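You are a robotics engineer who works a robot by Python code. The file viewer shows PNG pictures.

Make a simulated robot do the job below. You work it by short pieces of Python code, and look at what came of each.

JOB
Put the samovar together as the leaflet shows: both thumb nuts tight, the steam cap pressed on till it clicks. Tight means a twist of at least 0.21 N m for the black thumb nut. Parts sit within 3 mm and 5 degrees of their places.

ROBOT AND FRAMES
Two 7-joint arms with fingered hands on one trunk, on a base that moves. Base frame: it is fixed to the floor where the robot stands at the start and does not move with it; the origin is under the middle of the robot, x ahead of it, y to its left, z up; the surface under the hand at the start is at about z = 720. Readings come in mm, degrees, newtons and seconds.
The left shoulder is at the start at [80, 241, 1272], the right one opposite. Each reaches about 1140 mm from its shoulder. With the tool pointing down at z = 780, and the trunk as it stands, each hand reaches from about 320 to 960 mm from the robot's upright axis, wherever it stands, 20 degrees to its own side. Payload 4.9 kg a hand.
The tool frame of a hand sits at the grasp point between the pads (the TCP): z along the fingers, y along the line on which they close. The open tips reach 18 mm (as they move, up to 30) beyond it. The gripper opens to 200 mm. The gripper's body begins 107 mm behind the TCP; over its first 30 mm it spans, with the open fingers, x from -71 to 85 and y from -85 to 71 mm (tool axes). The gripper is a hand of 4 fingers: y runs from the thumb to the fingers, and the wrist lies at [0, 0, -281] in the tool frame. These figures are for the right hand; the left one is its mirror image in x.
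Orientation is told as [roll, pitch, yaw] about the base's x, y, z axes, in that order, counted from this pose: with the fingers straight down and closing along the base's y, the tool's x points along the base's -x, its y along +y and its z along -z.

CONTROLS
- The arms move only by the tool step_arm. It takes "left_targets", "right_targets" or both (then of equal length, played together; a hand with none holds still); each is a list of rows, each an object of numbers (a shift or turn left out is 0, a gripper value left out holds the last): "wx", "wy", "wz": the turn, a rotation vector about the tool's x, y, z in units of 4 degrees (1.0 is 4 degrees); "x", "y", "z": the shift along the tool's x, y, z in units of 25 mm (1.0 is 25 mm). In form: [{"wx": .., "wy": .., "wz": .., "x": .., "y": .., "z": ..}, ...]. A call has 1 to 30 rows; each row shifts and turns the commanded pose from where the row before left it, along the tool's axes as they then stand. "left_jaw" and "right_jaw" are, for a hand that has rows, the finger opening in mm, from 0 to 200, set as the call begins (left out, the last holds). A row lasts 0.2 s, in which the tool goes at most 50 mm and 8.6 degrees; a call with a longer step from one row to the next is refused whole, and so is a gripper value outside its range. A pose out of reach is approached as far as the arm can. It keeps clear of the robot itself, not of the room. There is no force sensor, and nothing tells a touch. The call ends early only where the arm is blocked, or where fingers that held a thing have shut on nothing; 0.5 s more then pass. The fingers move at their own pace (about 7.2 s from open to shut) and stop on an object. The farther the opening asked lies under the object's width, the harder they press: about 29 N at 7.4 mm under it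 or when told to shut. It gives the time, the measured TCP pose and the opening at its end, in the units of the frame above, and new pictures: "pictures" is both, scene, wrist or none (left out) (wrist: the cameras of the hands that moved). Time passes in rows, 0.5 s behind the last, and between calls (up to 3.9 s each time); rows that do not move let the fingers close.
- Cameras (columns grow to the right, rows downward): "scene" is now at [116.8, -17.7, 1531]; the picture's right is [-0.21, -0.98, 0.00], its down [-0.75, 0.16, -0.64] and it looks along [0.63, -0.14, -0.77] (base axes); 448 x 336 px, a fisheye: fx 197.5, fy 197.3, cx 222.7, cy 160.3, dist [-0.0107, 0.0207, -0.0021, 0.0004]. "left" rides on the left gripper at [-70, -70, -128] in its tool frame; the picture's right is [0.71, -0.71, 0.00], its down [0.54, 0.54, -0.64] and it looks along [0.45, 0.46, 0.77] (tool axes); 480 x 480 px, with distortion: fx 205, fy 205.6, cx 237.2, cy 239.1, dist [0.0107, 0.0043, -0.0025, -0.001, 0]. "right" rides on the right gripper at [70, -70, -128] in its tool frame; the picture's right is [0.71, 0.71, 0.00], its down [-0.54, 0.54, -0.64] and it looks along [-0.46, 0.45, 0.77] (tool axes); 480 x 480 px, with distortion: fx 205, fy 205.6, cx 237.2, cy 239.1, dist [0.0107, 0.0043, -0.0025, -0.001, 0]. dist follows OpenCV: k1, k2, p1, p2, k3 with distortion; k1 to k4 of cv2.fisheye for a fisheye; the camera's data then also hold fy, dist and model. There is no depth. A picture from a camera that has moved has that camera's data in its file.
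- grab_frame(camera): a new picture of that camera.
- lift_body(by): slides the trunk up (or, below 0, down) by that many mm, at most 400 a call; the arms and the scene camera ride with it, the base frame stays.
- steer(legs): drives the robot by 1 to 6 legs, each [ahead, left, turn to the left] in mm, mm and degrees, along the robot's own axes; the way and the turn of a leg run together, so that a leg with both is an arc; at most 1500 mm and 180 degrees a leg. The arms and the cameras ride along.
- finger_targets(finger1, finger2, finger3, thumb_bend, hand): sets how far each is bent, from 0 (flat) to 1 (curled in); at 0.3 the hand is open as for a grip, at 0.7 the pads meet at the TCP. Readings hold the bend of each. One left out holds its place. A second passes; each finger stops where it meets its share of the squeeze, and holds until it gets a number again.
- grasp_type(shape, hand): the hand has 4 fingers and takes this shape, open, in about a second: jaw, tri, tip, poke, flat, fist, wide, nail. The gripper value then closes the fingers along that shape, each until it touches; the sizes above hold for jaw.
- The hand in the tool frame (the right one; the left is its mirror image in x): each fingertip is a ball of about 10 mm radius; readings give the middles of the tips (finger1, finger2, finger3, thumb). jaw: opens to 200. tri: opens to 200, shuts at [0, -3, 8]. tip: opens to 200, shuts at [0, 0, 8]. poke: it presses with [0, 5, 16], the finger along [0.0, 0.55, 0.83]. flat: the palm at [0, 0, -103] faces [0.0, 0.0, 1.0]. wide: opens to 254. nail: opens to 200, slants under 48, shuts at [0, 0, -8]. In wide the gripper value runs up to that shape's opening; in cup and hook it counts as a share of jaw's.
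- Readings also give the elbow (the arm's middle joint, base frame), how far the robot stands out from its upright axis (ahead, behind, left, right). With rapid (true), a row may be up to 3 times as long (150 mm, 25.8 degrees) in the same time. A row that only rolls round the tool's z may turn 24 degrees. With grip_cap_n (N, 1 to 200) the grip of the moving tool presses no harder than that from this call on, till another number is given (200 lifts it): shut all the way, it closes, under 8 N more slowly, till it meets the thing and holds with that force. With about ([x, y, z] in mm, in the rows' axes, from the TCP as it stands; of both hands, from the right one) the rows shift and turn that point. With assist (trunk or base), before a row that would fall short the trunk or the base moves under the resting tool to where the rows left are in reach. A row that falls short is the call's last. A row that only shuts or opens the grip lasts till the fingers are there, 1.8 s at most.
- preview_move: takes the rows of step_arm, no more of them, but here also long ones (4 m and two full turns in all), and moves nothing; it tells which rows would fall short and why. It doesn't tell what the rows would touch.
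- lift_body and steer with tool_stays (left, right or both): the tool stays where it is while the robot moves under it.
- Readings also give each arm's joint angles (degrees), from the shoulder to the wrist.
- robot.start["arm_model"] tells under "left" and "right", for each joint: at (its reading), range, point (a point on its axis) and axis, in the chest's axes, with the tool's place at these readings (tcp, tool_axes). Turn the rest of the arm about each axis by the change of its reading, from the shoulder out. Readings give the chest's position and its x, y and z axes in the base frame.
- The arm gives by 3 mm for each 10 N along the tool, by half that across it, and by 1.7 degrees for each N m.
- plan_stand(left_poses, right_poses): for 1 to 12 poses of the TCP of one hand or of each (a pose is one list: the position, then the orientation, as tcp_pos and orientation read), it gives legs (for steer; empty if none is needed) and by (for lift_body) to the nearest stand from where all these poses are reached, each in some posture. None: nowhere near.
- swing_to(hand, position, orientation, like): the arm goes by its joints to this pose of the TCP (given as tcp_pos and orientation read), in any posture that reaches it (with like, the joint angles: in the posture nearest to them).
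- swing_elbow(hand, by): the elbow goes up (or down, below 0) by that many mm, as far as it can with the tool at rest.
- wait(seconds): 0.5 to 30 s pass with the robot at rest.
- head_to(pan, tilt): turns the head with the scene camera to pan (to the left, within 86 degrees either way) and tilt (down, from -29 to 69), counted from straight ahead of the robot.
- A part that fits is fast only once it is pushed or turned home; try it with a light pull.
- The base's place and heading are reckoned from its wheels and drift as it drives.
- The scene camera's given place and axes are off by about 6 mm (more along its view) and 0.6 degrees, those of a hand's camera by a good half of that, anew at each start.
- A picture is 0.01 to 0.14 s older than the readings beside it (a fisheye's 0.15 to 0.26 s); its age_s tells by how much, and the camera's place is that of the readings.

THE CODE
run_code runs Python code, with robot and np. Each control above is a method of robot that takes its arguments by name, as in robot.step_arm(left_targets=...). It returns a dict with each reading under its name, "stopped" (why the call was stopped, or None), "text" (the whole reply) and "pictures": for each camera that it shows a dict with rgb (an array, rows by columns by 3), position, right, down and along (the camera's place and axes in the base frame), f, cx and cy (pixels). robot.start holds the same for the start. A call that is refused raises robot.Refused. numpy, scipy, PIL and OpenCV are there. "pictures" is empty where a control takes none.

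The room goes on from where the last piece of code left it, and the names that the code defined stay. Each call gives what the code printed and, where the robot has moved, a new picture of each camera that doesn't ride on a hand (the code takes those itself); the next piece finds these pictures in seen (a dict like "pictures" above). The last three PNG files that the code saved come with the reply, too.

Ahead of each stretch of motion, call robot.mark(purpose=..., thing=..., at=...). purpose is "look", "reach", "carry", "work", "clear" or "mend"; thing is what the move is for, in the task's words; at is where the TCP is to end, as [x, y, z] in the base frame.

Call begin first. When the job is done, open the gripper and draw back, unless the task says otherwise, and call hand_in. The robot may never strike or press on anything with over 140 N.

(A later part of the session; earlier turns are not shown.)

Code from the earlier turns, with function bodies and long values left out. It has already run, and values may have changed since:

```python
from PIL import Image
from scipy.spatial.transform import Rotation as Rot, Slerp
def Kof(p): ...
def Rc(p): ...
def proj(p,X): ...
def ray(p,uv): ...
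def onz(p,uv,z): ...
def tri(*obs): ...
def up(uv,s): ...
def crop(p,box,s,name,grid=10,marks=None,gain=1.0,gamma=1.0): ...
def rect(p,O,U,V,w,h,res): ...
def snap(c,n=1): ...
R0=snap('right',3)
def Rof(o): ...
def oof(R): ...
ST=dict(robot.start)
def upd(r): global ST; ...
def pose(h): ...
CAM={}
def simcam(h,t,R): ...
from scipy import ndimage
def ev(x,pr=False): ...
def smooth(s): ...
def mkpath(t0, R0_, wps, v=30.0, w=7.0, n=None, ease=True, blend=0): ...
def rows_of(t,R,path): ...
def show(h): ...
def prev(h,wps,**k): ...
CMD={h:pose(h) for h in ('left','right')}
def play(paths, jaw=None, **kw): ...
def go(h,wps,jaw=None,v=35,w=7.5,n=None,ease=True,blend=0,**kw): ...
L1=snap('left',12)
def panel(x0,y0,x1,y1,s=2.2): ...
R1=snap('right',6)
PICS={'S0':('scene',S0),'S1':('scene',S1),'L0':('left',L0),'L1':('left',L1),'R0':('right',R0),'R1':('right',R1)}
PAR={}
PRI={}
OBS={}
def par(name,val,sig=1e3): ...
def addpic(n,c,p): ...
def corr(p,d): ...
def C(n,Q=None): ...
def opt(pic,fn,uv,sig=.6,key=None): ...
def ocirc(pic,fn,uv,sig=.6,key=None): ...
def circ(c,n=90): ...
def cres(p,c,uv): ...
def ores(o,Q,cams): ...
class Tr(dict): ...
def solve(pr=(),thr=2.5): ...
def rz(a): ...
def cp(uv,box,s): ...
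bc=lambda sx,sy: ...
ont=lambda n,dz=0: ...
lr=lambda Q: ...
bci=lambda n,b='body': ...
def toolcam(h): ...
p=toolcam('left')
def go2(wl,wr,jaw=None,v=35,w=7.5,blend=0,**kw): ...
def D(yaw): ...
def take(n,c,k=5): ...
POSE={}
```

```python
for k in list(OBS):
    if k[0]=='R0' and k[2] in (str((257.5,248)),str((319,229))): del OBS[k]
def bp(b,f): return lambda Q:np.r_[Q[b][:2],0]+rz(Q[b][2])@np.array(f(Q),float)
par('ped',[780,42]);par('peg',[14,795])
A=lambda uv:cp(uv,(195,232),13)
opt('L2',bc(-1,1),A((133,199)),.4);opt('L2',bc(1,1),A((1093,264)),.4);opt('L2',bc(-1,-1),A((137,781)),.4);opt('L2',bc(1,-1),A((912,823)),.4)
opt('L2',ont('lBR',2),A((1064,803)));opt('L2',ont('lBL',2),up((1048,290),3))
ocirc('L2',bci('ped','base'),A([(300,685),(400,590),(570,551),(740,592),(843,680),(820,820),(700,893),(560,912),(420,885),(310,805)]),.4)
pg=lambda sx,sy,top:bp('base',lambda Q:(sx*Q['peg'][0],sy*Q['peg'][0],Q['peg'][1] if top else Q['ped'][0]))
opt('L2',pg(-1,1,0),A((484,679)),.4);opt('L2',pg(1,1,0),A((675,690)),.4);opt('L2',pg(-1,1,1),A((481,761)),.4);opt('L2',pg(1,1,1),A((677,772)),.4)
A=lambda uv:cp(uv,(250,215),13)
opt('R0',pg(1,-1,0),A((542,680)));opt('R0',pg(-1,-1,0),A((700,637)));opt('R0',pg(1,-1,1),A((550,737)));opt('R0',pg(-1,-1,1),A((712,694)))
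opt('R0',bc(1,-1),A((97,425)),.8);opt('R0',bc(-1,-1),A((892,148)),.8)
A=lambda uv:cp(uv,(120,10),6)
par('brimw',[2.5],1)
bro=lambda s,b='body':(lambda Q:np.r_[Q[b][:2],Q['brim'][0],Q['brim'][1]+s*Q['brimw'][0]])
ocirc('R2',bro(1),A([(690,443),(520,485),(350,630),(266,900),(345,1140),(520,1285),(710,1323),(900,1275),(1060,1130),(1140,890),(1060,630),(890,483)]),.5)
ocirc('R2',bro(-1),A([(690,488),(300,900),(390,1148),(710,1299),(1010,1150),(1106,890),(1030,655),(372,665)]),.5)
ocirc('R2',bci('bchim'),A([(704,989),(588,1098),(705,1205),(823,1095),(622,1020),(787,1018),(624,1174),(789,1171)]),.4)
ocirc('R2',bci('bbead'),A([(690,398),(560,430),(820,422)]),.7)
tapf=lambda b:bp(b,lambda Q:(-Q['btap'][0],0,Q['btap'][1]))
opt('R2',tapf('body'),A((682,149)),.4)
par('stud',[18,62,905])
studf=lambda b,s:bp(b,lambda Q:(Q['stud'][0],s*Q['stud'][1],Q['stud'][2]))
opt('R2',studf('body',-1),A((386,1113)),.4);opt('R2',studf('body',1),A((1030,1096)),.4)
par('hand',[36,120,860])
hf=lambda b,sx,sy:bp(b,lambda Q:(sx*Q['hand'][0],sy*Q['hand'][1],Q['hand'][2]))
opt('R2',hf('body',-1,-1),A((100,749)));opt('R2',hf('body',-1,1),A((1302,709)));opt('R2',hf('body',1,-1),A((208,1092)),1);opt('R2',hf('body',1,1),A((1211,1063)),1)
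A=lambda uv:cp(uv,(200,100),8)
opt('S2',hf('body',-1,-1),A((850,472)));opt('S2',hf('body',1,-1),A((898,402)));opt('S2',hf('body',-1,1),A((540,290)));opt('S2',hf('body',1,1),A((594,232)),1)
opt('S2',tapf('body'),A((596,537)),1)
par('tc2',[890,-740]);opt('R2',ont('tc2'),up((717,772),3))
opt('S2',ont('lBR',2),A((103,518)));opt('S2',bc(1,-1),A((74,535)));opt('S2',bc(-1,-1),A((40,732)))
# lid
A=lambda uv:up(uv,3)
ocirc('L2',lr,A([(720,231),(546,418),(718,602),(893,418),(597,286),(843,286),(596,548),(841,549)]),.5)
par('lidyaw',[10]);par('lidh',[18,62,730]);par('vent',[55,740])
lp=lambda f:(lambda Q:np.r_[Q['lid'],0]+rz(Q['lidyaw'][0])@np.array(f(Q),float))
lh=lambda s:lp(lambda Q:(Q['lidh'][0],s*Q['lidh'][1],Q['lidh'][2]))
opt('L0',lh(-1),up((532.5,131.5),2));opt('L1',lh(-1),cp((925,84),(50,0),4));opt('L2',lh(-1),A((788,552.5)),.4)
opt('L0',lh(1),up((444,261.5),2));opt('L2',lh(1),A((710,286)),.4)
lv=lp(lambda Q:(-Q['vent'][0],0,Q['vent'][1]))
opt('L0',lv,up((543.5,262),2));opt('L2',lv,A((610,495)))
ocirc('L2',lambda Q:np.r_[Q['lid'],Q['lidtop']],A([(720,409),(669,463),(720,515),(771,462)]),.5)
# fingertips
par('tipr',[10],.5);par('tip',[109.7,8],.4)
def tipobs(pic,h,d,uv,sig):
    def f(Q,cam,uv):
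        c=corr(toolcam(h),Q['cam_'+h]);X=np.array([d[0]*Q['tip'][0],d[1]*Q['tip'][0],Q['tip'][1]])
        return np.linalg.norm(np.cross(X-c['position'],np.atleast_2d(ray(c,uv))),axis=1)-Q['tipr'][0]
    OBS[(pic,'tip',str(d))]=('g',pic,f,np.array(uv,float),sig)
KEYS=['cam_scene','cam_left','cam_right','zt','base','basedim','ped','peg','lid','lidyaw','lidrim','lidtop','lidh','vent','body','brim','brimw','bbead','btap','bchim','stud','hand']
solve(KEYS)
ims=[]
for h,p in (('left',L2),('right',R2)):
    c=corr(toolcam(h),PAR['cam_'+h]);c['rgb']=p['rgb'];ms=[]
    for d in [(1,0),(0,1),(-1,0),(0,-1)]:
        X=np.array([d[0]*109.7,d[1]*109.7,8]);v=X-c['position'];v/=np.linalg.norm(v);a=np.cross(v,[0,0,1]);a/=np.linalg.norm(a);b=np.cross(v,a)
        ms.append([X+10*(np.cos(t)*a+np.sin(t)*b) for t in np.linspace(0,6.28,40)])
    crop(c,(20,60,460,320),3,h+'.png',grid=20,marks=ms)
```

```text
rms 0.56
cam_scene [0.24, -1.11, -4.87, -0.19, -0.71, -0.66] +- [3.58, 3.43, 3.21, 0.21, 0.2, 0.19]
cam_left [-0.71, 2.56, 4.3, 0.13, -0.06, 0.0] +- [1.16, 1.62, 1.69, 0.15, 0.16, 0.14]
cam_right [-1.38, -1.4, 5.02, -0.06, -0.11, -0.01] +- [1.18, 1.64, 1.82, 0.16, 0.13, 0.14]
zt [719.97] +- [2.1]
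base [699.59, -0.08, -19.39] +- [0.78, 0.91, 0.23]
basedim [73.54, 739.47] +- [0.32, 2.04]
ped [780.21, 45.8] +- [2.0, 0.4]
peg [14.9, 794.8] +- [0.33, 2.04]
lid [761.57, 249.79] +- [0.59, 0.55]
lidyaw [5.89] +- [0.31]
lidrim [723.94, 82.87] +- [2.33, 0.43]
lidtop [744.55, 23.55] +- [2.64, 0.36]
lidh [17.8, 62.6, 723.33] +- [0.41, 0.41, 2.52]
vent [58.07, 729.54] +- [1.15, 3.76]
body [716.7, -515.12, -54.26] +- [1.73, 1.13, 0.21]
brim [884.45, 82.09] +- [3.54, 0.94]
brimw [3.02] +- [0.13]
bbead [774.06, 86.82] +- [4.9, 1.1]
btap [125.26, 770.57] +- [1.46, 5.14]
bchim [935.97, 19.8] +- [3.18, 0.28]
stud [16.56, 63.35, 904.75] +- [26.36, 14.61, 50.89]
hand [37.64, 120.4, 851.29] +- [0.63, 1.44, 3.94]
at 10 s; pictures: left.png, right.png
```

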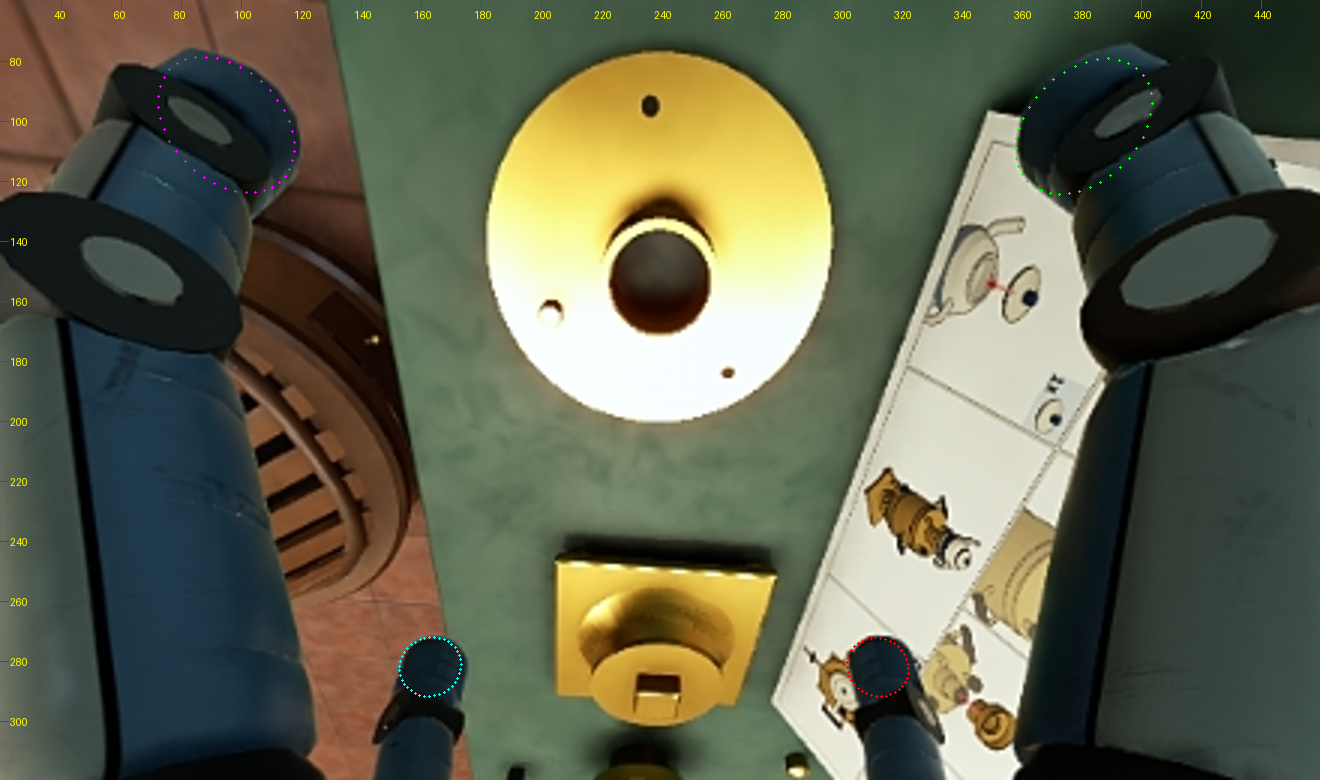

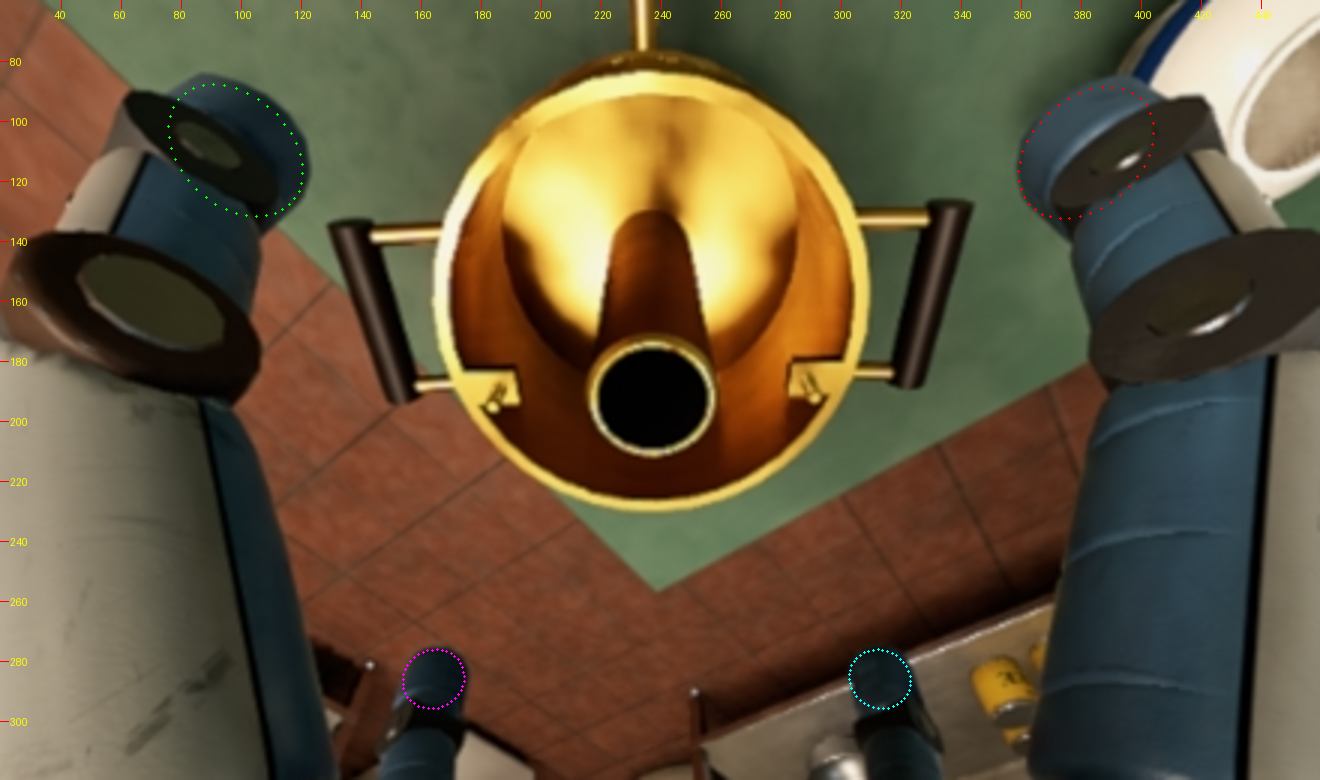

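```python
for n,h in (('L2','left'),('R2','right')):
    p=PICS[n][1];t,R=POSE[n][h];print(h,R.T@(p['position']-t),np.degrees(Rot.from_matrix((Rc(p)@R).T@CAM[h][1]).as_rotvec()).round(2).tolist())
print(Rof([5.8,12,-155.1]).T@(L1['position']-[819.6,81.4,1050]),Rof([.1,.1,0]).T@(R1['position']-[608,-301.3,991.1]))
A=lambda uv:cp(uv,(20,60),3)
tipobs('L2','left',(-1,0),A([(300,135),(275,85),(235,58)]),.8)
tipobs('L2','left',(0,-1),A([(1018,140),(1042,92),(1085,58)]),.8)
tipobs('L2','left',(0,1),A([(435,637),(466,665),(400,665)]),1.2)
tipobs('L2','left',(1,0),A([(880,636),(849,665),(913,665)]),1.2)
tipobs('R2','right',(0,-1),A([(310,165),(285,115),(245,87)]),.8)
tipobs('R2','right',(1,0),A([(1017,168),(1042,118),(1085,86)]),.8)
tipobs('R2','right',(-1,0),A([(438,648),(468,677),(403,677)]),1.2)
tipobs('R2','right',(0,1),A([(880,647),(849,677),(914,677)]),1.2)
OBS['studs']=('f',None,lambda Q:Q['stud'][:2]-Q['lidh'][:2],None,.1)
OBS['lidr']=('f',None,lambda Q:Q['lidrim'][0]-Q['zt'][0]-2.5,None,2)
solve(KEYS+['tipr','tip'])
```

```text
left [ -69.2  -68.8 -128. ] [0.03, 0.05, 0.17]
right [  69.8  -69.2 -128.2] [-0.02, 0.06, -0.03]
[ -70.6  -71.1 -128.6] [  70.1  -70.  -127.3]
rms 0.55
cam_scene [0.65, -1.48, -5.35, -0.2, -0.71, -0.56] +- [3.54, 3.44, 2.96, 0.21, 0.2, 0.17]
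cam_left [-1.91, 2.6, 4.31, 0.12, -0.17, -0.04] +- [0.6, 0.75, 0.91, 0.11, 0.13, 0.11]
cam_right [-2.06, -1.02, 4.67, -0.14, -0.12, -0.0] +- [0.55, 0.79, 0.93, 0.13, 0.12, 0.12]
zt [719.72] +- [1.49]
base [699.52, -0.37, -19.37] +- [0.65, 0.75, 0.22]
basedim [73.59, 739.13] +- [0.3, 1.31]
ped [779.87, 45.84] +- [1.24, 0.39]
peg [14.91, 794.5] +- [0.33, 1.3]
lid [761.43, 249.73] +- [0.53, 0.51]
lidyaw [5.93] +- [0.3]
lidrim [722.97, 83.09] +- [1.57, 0.36]
lidtop [743.84, 23.6] +- [2.01, 0.36]
lidh [17.64, 62.98, 722.27] +- [0.39, 0.33, 1.88]
vent [58.28, 728.63] +- [1.14, 3.34]
body [715.22, -514.27, -54.25] +- [0.91, 0.84, 0.19]
brim [887.41, 81.14] +- [1.85, 0.53]
brimw [2.98] +- [0.13]
bbead [777.95, 85.92] +- [3.16, 0.68]
btap [124.0, 774.47] +- [0.83, 3.43]
bchim [938.65, 19.54] +- [1.71, 0.2]
stud [17.63, 63.0, 905.46] +- [0.4, 0.33, 1.72]
hand [37.19, 119.19, 854.44] +- [0.5, 0.96, 2.38]
tipr [10.49] +- [0.3]
tip [109.76, 8.01] +- [0.36, 0.39]
at 10 s; pictures: none, as the robot has not moved
```

```python
s40,c40=np.sin(np.radians(40)),np.cos(np.radians(40));q=np.sqrt(.5)
CAM['left']=(np.array([-70,-70,-128.2]),np.array([[q,-q,0],[q*c40,q*c40,-s40],[q*s40,q*s40,c40]]))
CAM['right']=(np.array([70,-70,-128.2]),np.array([[q,q,0],[-q*c40,q*c40,-s40],[-q*s40,q*s40,c40]]))
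def tcpof(h,p):
    R=Rc(p).T@CAM[h][1];return p['position']-R@CAM[h][0],R
for n in ['L0','L1','L2','R0','R1','R2']:
    t,R=tcpof(*PICS[n]);print(n,t,oof(R).round(2).tolist())
```

```text
L0 [ 755.9  287.9 1051.6] [0.05, -0.02, -0.11]
L1 [ 818.6   82.2 1050.2] [5.71, 12.12, -155.19]
L2 [759.1 251.  911.8] [0.12, 0.03, 121.22]
R0 [ 608.5 -300.7  991.4] [0.0, 0.08, 0.03]
R1 [ 607.7 -301.3  990.1] [0.09, 0.2, -0.01]
R2 [ 716.6 -513.8 1001.7] [0.12, 0.24, -100.94]
at 10 s; pictures: none, as the robot has not moved
```

```python
def true(h):
    return tcpof(h,robot.grab_frame(camera=h)['pictures'][h])
def sync(h): CMD[h]=true(h)
def rep(h):
    t,R=true(h);print('   cam-tcp',h,t,oof(R).round(2).tolist(),'err',t-CMD[h][0],np.degrees(Rot.from_matrix(R@CMD[h][1].T).as_rotvec()).round(2).tolist())
    print('   tips',ST[h+'_fingertips'],ST[h+'_bend'])
sync('right')
robot.mark(purpose='reach',thing='samovar body',at=[715.2,-514.3,868])
r=go('right',[((715.2,-514.3,868),D(-99.25))],jaw=192,v=22);rep('right')
take('R3','right')
def bodymarks(b='body',dz=0):
    Q=PAR;o=np.array([0,0,dz])
    return [circ(bro(1,b)(Q))+o,circ(bci('bchim',b)(Q),30)+o,np.array([tapf(b)(Q),studf(b,1)(Q),studf(b,-1)(Q)]+[hf(b,i,j)(Q) for i in(1,-1) for j in (1,-1)])+o]
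crop(C('R3'),(0,0,480,400),3,'a.png',grid=20,marks=bodymarks())
```

```text
right t 11.9 pos [713.8, -512.7, 867.9] ori [0.0, -0.1, -99.3] w 190.1 q [64.4, 74.7, -87.4, 84.4, 74.2, -90.8, 29.0] elb [303.4, -610.0, 1156.7] stop None
   err [-1.4  1.6 -0.1] [-0.1  0.  -0. ]
   cam-tcp right [ 712.6 -513.6  867.2] [-0.01, -0.12, -99.49] err [-2.6  0.7 -0.8] [-0.11, 0.03, -0.24]
   tips [[105.1, -0.3, 7.4], [0.1, 106.0, 7.9], [-105.2, -0.1, 8.5], [-0.2, -105.7, 8.3]] [0.32, 0.32, 0.32, 0.32]
at 12 s; pictures: scene, a.png
```

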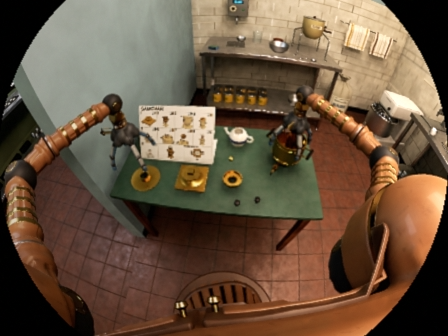

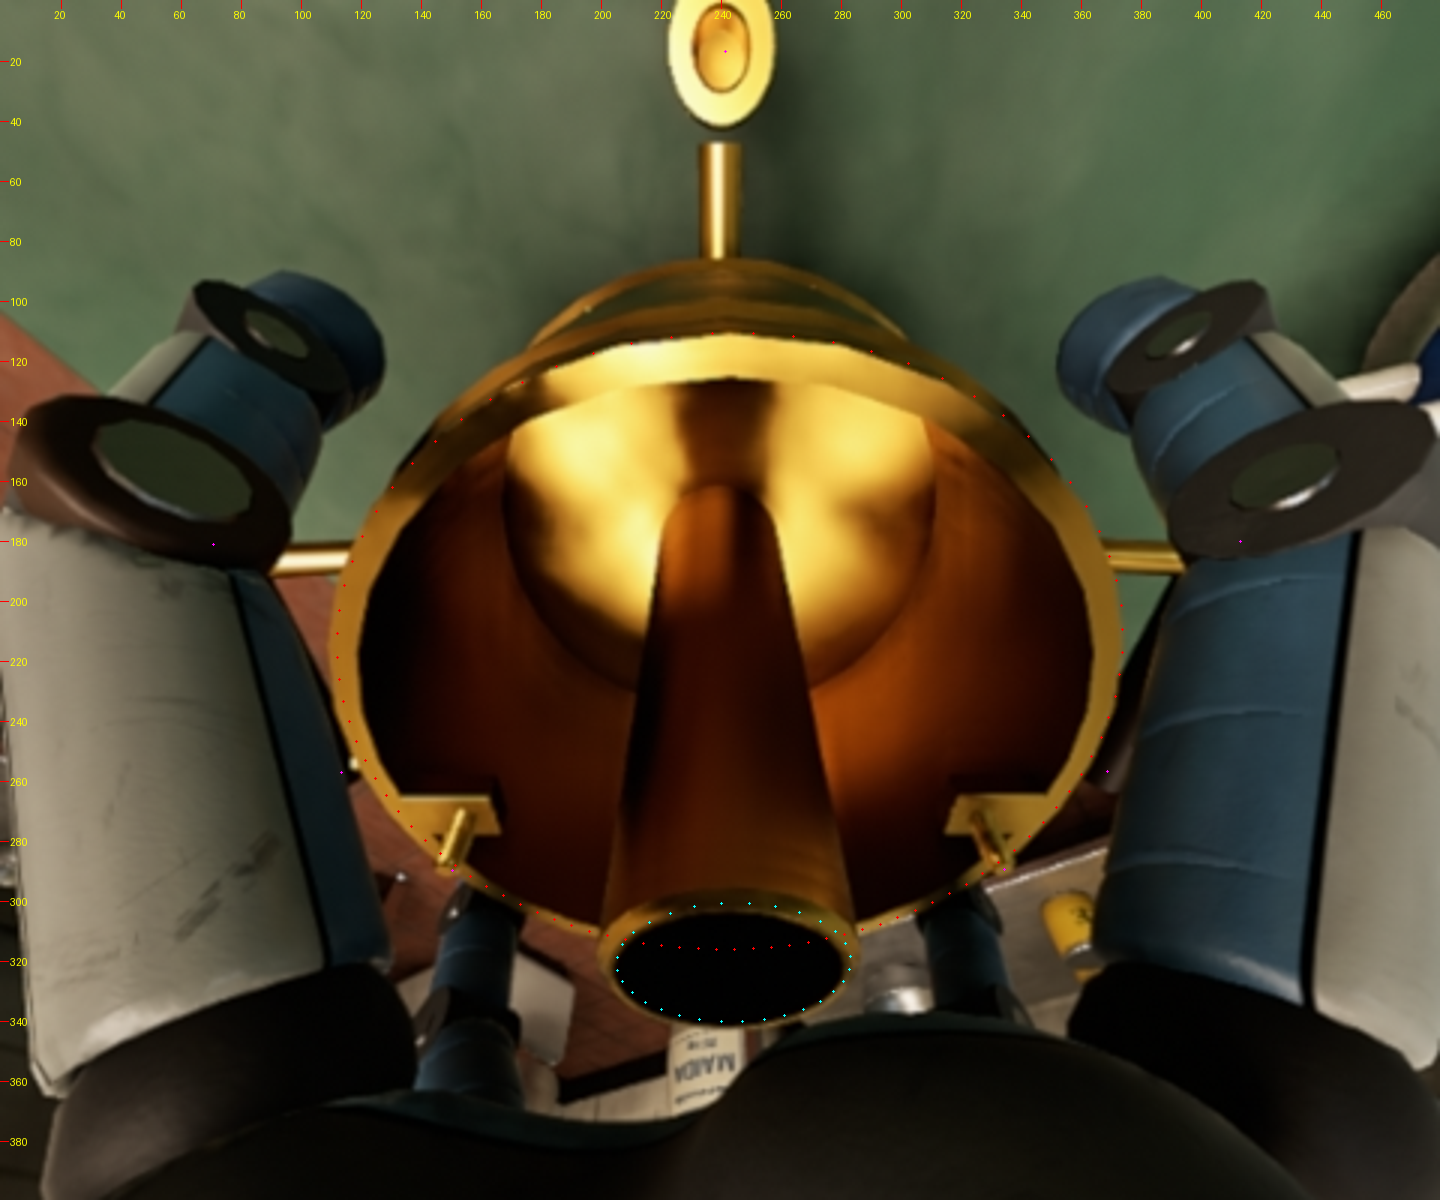

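```python
A=lambda uv:up(uv,3)
ocirc('R3',bro(1),A([(725,335),(612,347),(838,345),(362,492),(329,645),(385,803),(520,909),(935,906),(1075,790),(1122,640),(1085,490)]),.7)
ocirc('R3',bro(-1),A([(728,378),(613,388),(840,388),(448,462),(380,555),(358,660),(385,768),(1065,770),(1093,650),(1065,545),(1000,460)]),.7)
ocirc('R3',bci('bchim'),A([(730,906),(612,968),(730,1026),(848,967)]),.7)
opt('R3',tapf('body'),A((721,48)),.5)
opt('R3',studf('body',-1),A((448,868)),.6);opt('R3',studf('body',1),A((1003,867)),.6)
ocirc('R3',bci('bbead'),A([(720,257),(600,290),(845,290)]),.7)
for n in PICS: PRI['pic_'+n]=(np.zeros(6),np.array([.7,.7,.7,.1,.1,.1]))
solve(['cam_left','cam_right','zt','base','ped','peg','body','brim','btap','bchim','stud','pic_R2','pic_R3'])
for n in('R2','R3'):
    print(n,tcpof('right',corr(PICS[n][1],PAR['pic_'+n]))[0],tcpof(*PICS[n])[0],POSE[n]['right'][0])
```

```text
res ('R2', 'c', '[234.6  90.9]') [0.1 0.6 0.8 0.7 1.4 0.5 0.2 0.6]
 res ('R3', 'c', '[241.3 111.3]') [ 1.4  0.6  0.9 -4.9  0.3  0.5  0.3 -0.4 -0.4  0.8 -2.3]
 res ('R3', 'c', '[242.3 125.7]') [ 1.1 -0.5  0.2 -3.3 -1.5  0.1  0.3 -0.5  0.4  0.1 -1.6]
rms 0.82
cam_left [-1.9, 2.82, 3.98, 0.13, -0.17, -0.01] +- [0.61, 0.76, 0.93, 0.12, 0.13, 0.11]
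cam_right [-2.39, -0.84, 3.22, -0.08, -0.09, 0.03] +- [0.49, 0.75, 0.94, 0.12, 0.11, 0.11]
zt [720.01] +- [1.54]
base [699.62, -0.57, -19.34] +- [0.72, 0.82, 0.23]
ped [780.27, 45.88] +- [1.3, 0.39]
peg [14.92, 794.92] +- [0.33, 1.35]
body [713.59, -513.37, -54.17] +- [0.78, 0.78, 0.17]
brim [891.2, 80.63] +- [1.42, 0.43]
btap [122.71, 778.65] +- [0.71, 2.82]
bchim [941.26, 19.41] +- [1.29, 0.16]
stud [17.98, 62.93, 906.97] +- [0.34, 0.31, 1.35]
pic_R2 [-0.37, -0.64, -0.3, 0.02, -0.0, 0.01] +- [0.54, 0.62, 0.59, 0.08, 0.09, 0.09]
pic_R3 [0.35, 0.21, 0.4, -0.01, 0.01, -0.01] +- [0.53, 0.52, 0.6, 0.09, 0.09, 0.09]
R2 [ 716.  -513.5 1001.5] [ 716.6 -513.8 1001.7] [ 715.7 -513.6 1001.7]
R3 [ 713.1 -513.8  867. ] [ 712.6 -513.6  867.2] [ 713.8 -512.7  867.9]
at 12 s; pictures: none, as the robot has not moved
```

```python
def edgefind(p,X,Xn,rng=2.5,wts=(1,1,0),pol=0,thr=10):
    # X: 3D points on the edge, Xn: 3D points a bit along the edge; pol: sign of change along left normal
    u=proj(p,X);t=proj(p,Xn)-u;t/=np.linalg.norm(t,axis=1)[:,None];nrm=np.c_[-t[:,1],t[:,0]]
    img=np.array(p['rgb'],float)@(np.array(wts,float)/np.abs(wts).sum())
    s=np.arange(-rng-.6,rng+.61,.1);pts=u[:,None]+s[None,:,None]*nrm[:,None]
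    v=ndimage.map_coordinates(img,[pts[...,1],pts[...,0]],order=3,mode='nearest')
    g=(v[:,12:]-v[:,:-12])/1.2;s=s[6:-6];g=np.abs(g) if pol==0 else g*pol
    k=g.argmax(1);ok=(k>0)&(k<len(s)-1)&(g.max(1)>thr)&(u.min(1)>2)&(u[:,0]<img.shape[1]-3)&(u[:,1]<img.shape[0]-3)
    return (u+s[k][:,None]*nrm)[ok]
def cedge(p,c,a0=0,a1=360,n=24,sel=None,**k):
    a=np.radians(np.linspace(a0,a1,n,endpoint=(a1-a0)<360));f=lambda a:np.c_[c[0]+c[3]*np.cos(a),c[1]+c[3]*np.sin(a),np.full(len(a),c[2])]
    uv=edgefind(p,f(a),f(a+.01),**k)   # pol=+1: brighter outside
    return uv if sel is None else uv[[bool(sel(*q)) for q in uv]]
def drop(pic,kind=None,start=None):
    for k in list(OBS):
        if isinstance(k,tuple) and k[0]==pic and (kind is None or k[1]==kind) and (start is None or k[2].startswith(start)): del OBS[k]
def auto(pic,name,fn,sig=.6,**k):
    uv=cedge(C(pic),fn(PAR),**k)
    if len(uv): ocirc(pic,fn,uv,sig,key=(pic,'a',name))
    print(pic,name,len(uv),cres(C(pic),fn(PAR),uv).round(1) if len(uv) else '')
    return uv
drop('R3','c');drop('R2','c')
for it in range(1):
    auto('R2','ro',bro(1),pol=-1);auto('R2','ri',bro(-1),pol=1,sel=lambda u,v:v>120 and not 178<v<197)
    auto('R3','ro',bro(1),pol=-1,rng=3,sel=lambda u,v:v<255);auto('R3','ri',bro(-1),pol=1,rng=3,sel=lambda u,v:145<v<260 or (v>293 and not 197<u<288))
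    par('chin',[18.5]);chi=lambda b:(lambda Q:np.r_[Q[b][:2],Q['bchim'][0],Q['chin'][0]])
    auto('R2','ch',chi('body'),pol=1,n=12);auto('R3','ch',chi('body'),pol=1,n=12)
    auto('L2','lr',lr,pol=-1,n=16);auto('L0','lr',lr,pol=-1,n=16)
solve(['cam_left','cam_right','zt','base','ped','peg','body','brim','btap','bchim','chin','stud','pic_R2','pic_R3'])
```

```text
R2 ro 24 [-0.   0.1  0.3 -0.1 -0.1  0.4  0.  -0.1  0.4 -0.1 -0.1  0.  -0.2 -0.3  0.1  0.  -0.2 -0.1 -0.3 -0.3  0.  -0.1  0.1  0.2]
R2 ri 16 [0.4 0.5 0.1 0.1 0.2 0.1 0.2 0.2 0.2 0.3 0.1 0.1 0.5 0.4 0.3 0.4]
R3 ro 9 [ 0.3  1.5  1.7  1.5  1.9  1.3  1.6  0.  -0.3]
R3 ri 10 [ 0.3  0.7  1.1  0.7  0.2 -0.1  0.  -0.3 -0.3  0.5]
R2 ch 12 [ 0.2 -0.   0.3  0.2  0.   0.1  0.   0.4  0.1  0.   0.4  0.2]
R3 ch 12 [-0.6 -0.8 -0.2  0.4  0.7  0.5 -1.4 -1.1 -1.  -0.8 -1.4 -0.5]
L2 lr 16 [ 0.3  0.4  0.3  0.6  0.3  0.2 -0.1 -0.1 -0.1  0.1 -0.1  0.1  0.3  0.3  0.2  0.2]
L0 lr 16 [ 0.  -0.2  0.2  0.1  0.   0.4  0.4  0.3  0.3  0.1  0.1 -0.1  0.1  0.4  0.4  0.3]
rms 0.52
cam_left [-1.92, 2.79, 3.89, 0.14, -0.18, -0.01] +- [0.61, 0.76, 0.93, 0.12, 0.13, 0.11]
cam_right [-2.38, -0.79, 3.13, -0.1, -0.08, 0.05] +- [0.48, 0.74, 0.94, 0.12, 0.11, 0.11]
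zt [719.9] +- [1.54]
base [699.61, -0.66, -19.33] +- [0.72, 0.81, 0.23]
ped [780.17, 45.9] +- [1.3, 0.39]
peg [14.93, 794.82] +- [0.33, 1.35]
body [713.39, -513.41, -54.16] +- [0.77, 0.76, 0.17]
brim [891.46, 80.43] +- [1.4, 0.42]
btap [122.75, 780.32] +- [0.68, 2.82]
bchim [941.55, 22.0] +- [1.26, 1000.0]
chin [18.7] +- [0.15]
stud [18.04, 63.0, 906.91] +- [0.32, 0.3, 1.34]
pic_R2 [-0.35, -0.38, -0.11, -0.01, 0.01, 0.01] +- [0.55, 0.59, 0.57, 0.08, 0.09, 0.09]
pic_R3 [0.31, -0.06, 0.14, 0.01, -0.01, -0.01] +- [0.53, 0.51, 0.57, 0.09, 0.09, 0.09]
at 12 s; pictures: none, as the robot has not moved
```

```python
def grip(h,w,cap=None,n=1):
    a={h+'_targets':[{'x':0.}]*n,h+'_jaw':float(w)}
    if cap: a['grip_cap_n']=cap
    r=upd(robot.step_arm(**a));show(h);return r
r=grip('right',150);rep('right')
take('R4','right')
crop(C('R4'),(0,0,480,400),3,'a.png',grid=20,marks=bodymarks())
```

```text
right t 13.4 pos [714.2, -512.6, 868.4] ori [0.0, -0.1, -99.3] w 159.2 q [64.3, 74.7, -87.3, 84.3, 74.3, -90.9, 28.9] elb [304.8, -615.7, 1157.5] stop None
   cam-tcp right [ 713.2 -513.1  868.6] [0.03, -0.18, -99.35] err [-2.   1.2  0.6] [-0.18, -0.01, -0.1]
   tips [[89.4, -0.1, 8.0], [-0.2, 87.8, 8.0], [-88.9, 0.3, 7.5], [-0.7, -90.4, 9.2]] [0.38, 0.39, 0.38, 0.39]
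at 13 s; pictures: scene, a.png
```

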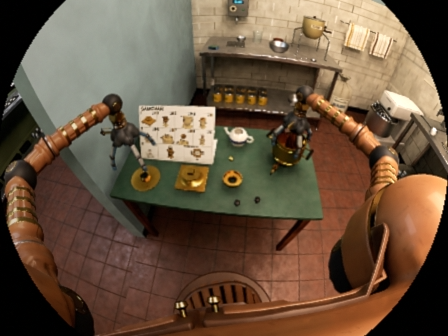

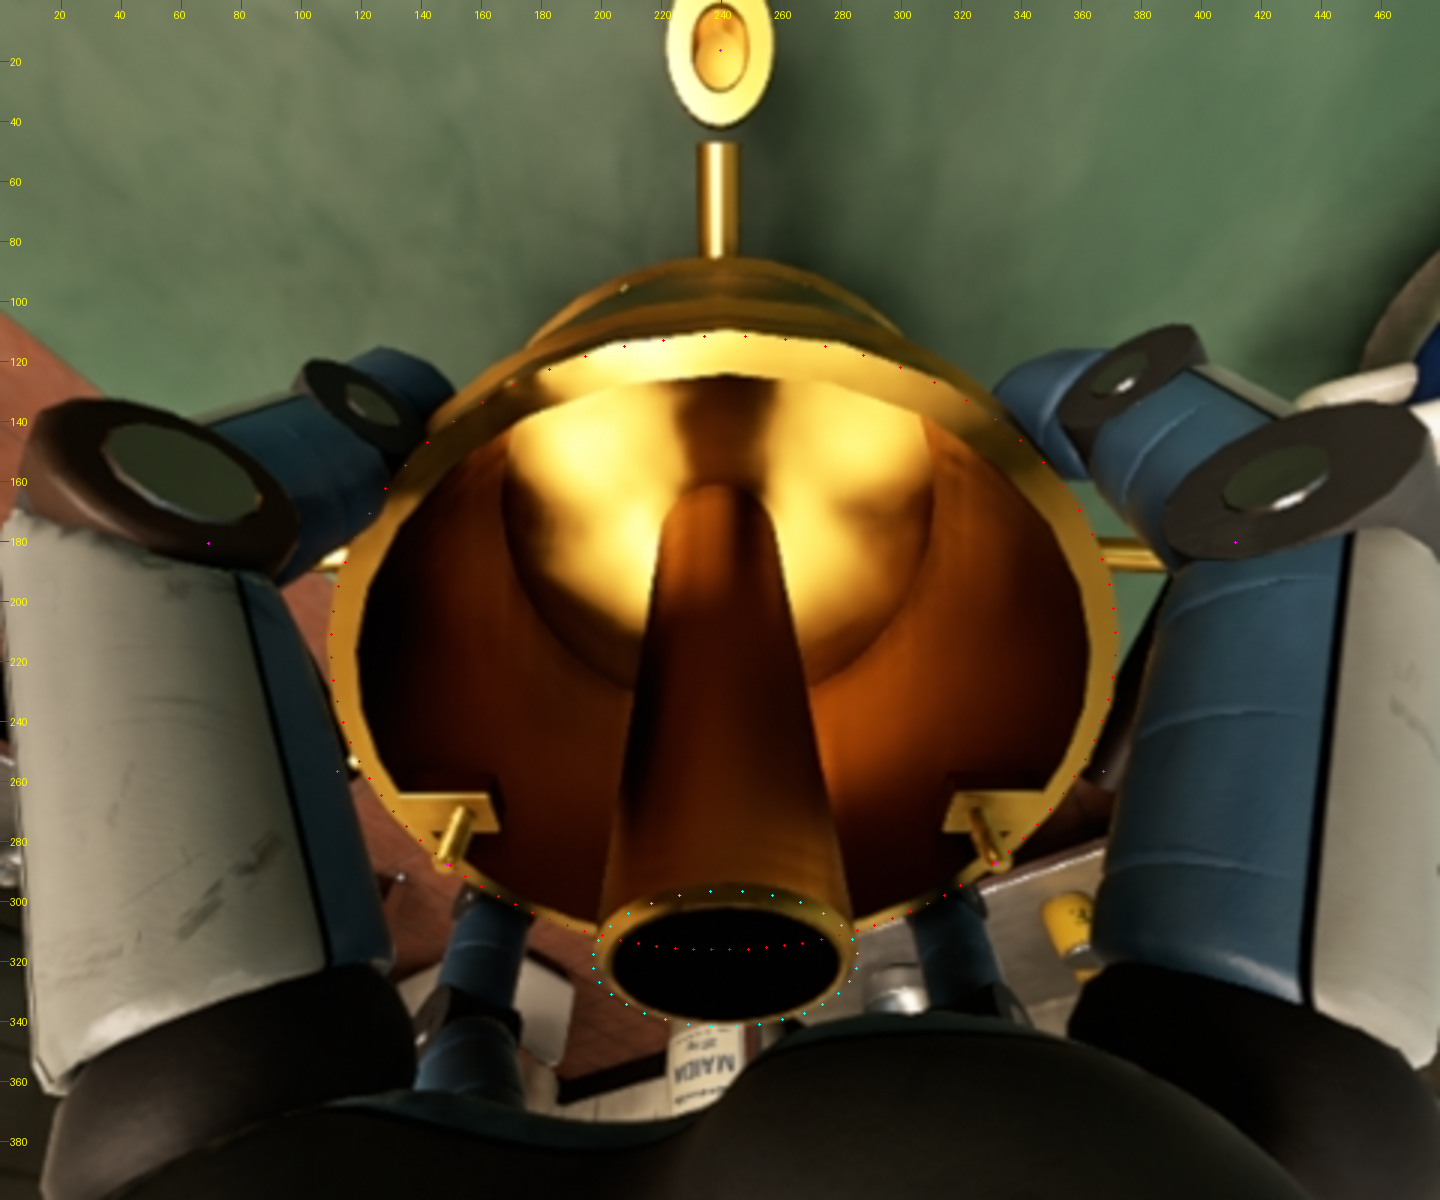

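```python
def true(h):
    t,R=tcpof(h,robot.grab_frame(camera=h)['pictures'][h]);t2,R2_=pose(h)
    return (t+t2)/2,Rot.from_matrix([R,R2_]).mean().as_matrix()
def take(n,c,k=5):
    p=snap(c,k)
    if c!='scene':
        t,R=true(c);q=simcam(c,t,R)
        for kk in('position','right','down','along'): p[kk]=q[kk]
    addpic(n,c,p);POSE[n]={h:pose(h) for h in('left','right')};globals()[n]=p;return p
take('R4','right')
sync('right')
robot.mark(purpose='carry',thing='samovar body',at=[699.6,-0.7,928])
r=go('right',[((713,-513,930),D(-99.3)),((711,-440,965),D(-94))],v=25,blend=1.2);rep('right')
take('R5','right');take('S3','scene')
a=np.hstack([R4['rgb'][:360,80:400],R5['rgb'][:360,80:400]]);Image.fromarray(a).resize((1600,900),Image.BICUBIC).save('a.png')
crop(S3,(200,80,335,225),8,'c.png')
```

```text
right t 15.7 pos [711.1, -441.3, 964.2] ori [-0.1, -0.1, -94.3] w 159.1 q [61.3, 80.0, -82.4, 92.7, 80.0, -97.9, 34.2] elb [329.5, -608.7, 1198.8] stop None
   err [ 0.1 -1.3 -0.8] [-0.1  0.1 -0.3]
   cam-tcp right [ 710.8 -441.4  963.7] [-0.11, -0.15, -94.25] err [-0.2 -1.4 -1.3] [-0.15, 0.12, -0.25]
   tips [[89.4, -0.1, 8.0], [-0.2, 87.8, 8.0], [-88.9, 0.3, 7.5], [-0.7, -90.4, 9.2]] [0.38, 0.39, 0.39, 0.39]
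at 16 s; pictures: scene, a.png, c.png
```

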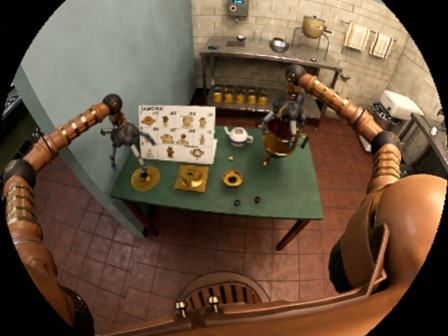

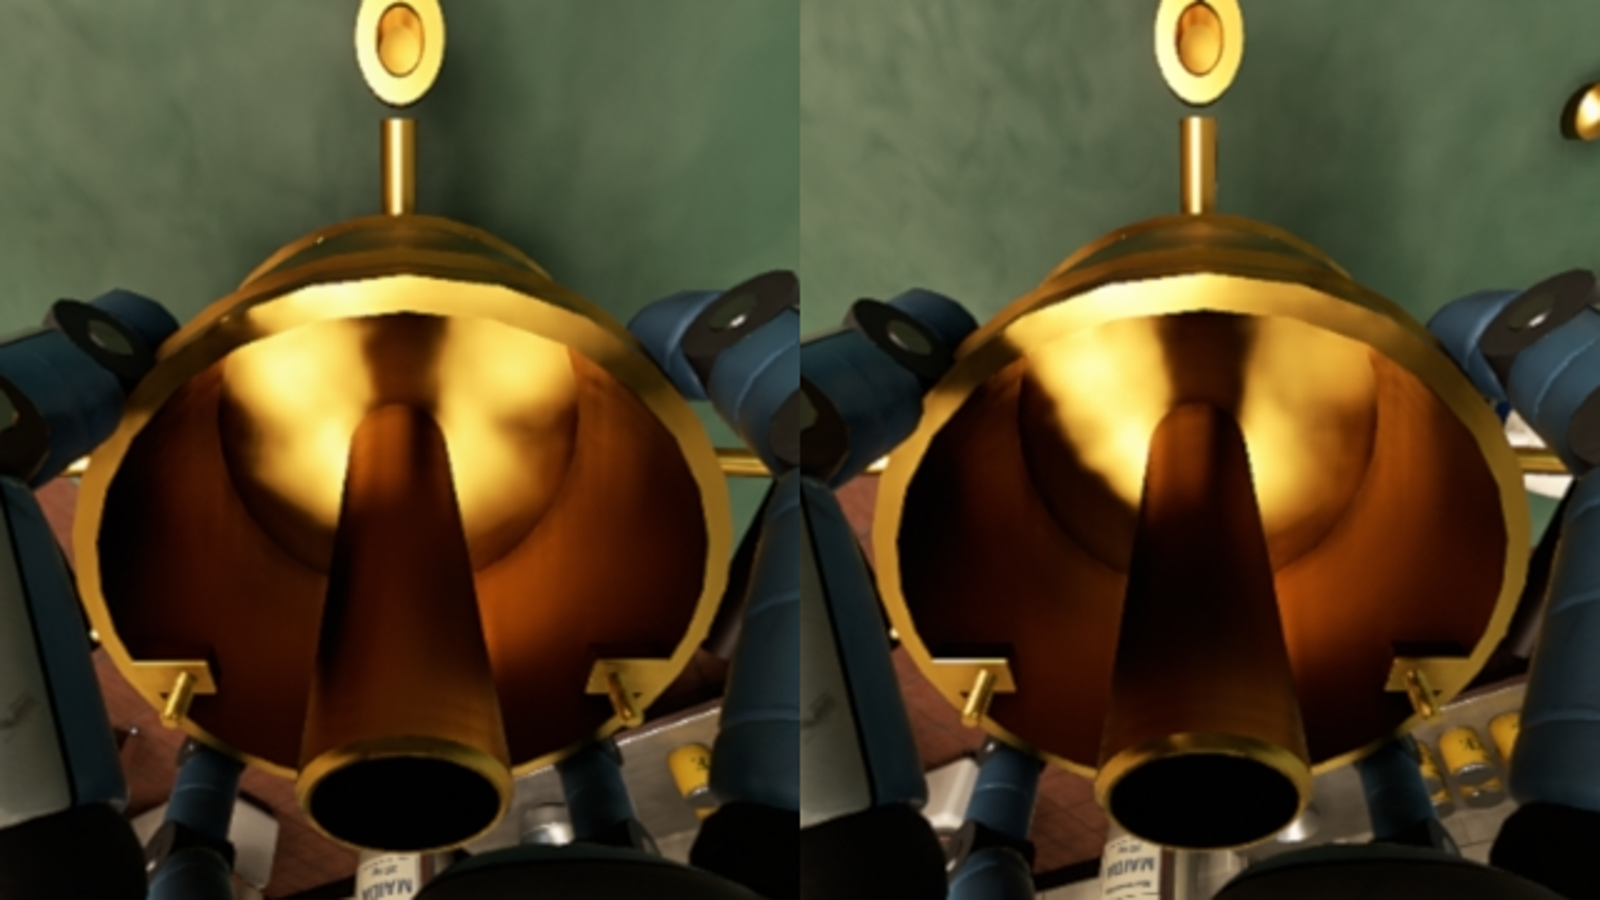

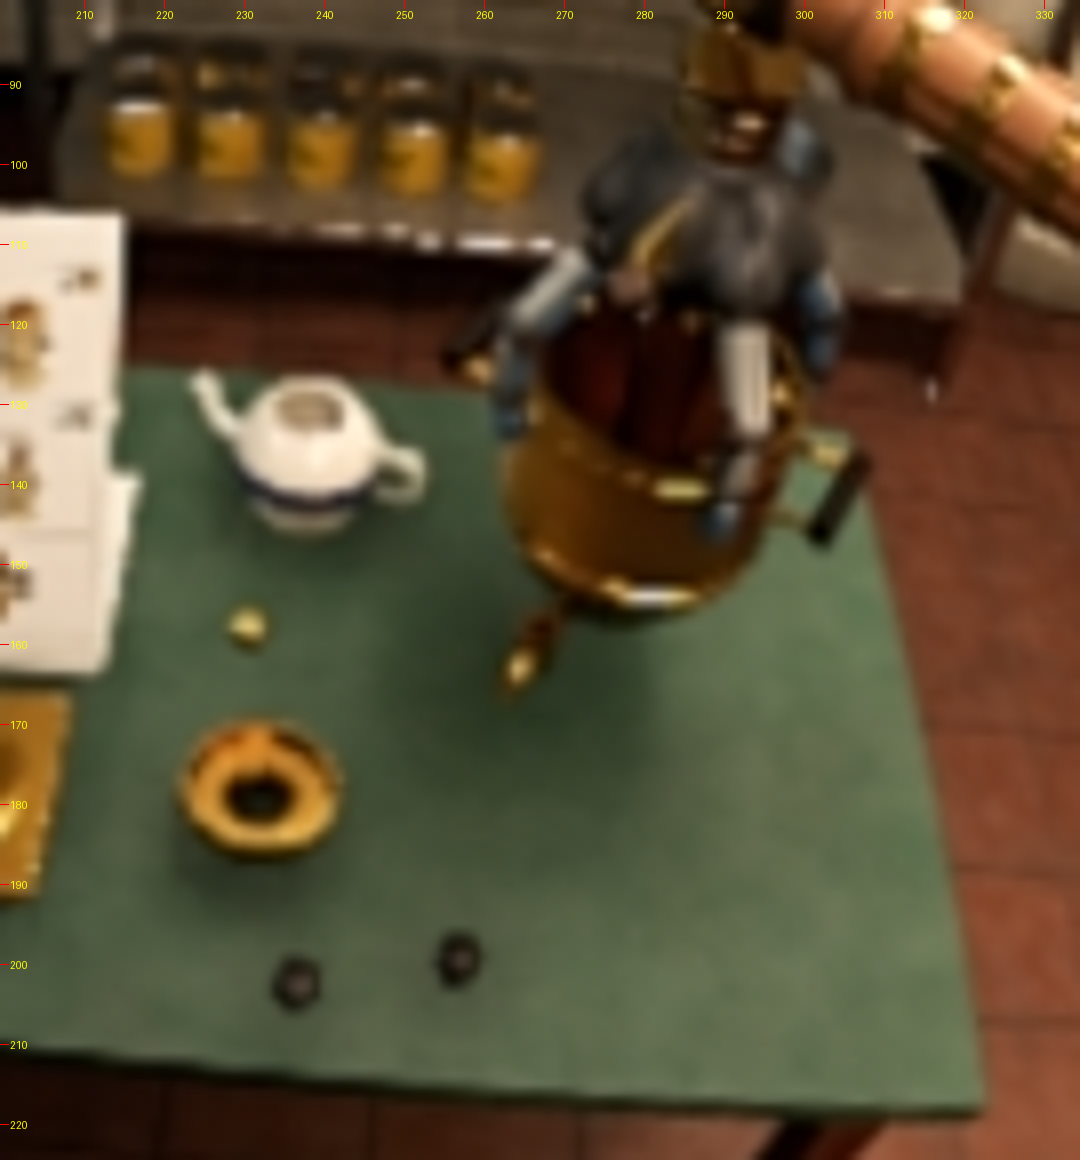

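```python
prev('right',[((700,-60,962),D(-66)),((699.6,-0.5,953),D(-64.5))])
r=go('right',[((700.5,-60,965),D(-66)),((699.6,0,954),D(-64.4))],v=35,blend=1);rep('right')
take('R6','right');take('S4','scene');take('L3','left')
def basemarks():
    Q=PAR;return [np.array([bc(i,j)(Q) for i in(1,-1) for j in(1,-1)]+[pg(i,j,k)(Q) for i in(1,-1) for j in(1,-1) for k in (0,1)]),circ(bci('ped','base')(Q),30)]
crop(C('R6'),(140,0,340,150),7,'a.png',marks=basemarks())
crop(C('L3'),(170,232,310,335),10,'b.png',grid=5,marks=basemarks())
crop(S4,(120,80,335,225),6,'c.png')
```

```text
17 every row is in reach
right fingertips at the last pose, as now bent (base frame): [[658.0, 79.0, 945.0], [776.0, 38.0, 945.0], [735.0, -81.0, 945.0], [615.0, -40.0, 944.0]]
right t 19.8 pos [698.0, -2.1, 951.0] ori [-0.1, 0.0, -64.6] w 159.2 q [22.4, 79.9, -83.8, 92.2, 79.8, -96.4, 43.2] elb [504.0, -372.8, 1199.9] stop None
   err [-1.6 -2.1 -3. ] [-0.   0.1 -0.2]
   cam-tcp right [698.3  -1.9 952.1] [-0.05, 0.03, -64.6] err [-1.3 -1.9 -1.9] [0.0, 0.06, -0.2]
   tips [[89.1, -1.5, 8.0], [-0.4, 87.3, 9.3], [-89.2, -1.3, 8.1], [0.1, -91.2, 9.3]] [0.38, 0.39, 0.38, 0.39]
at 20 s; pictures: scene, a.png, b.png, c.png
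```

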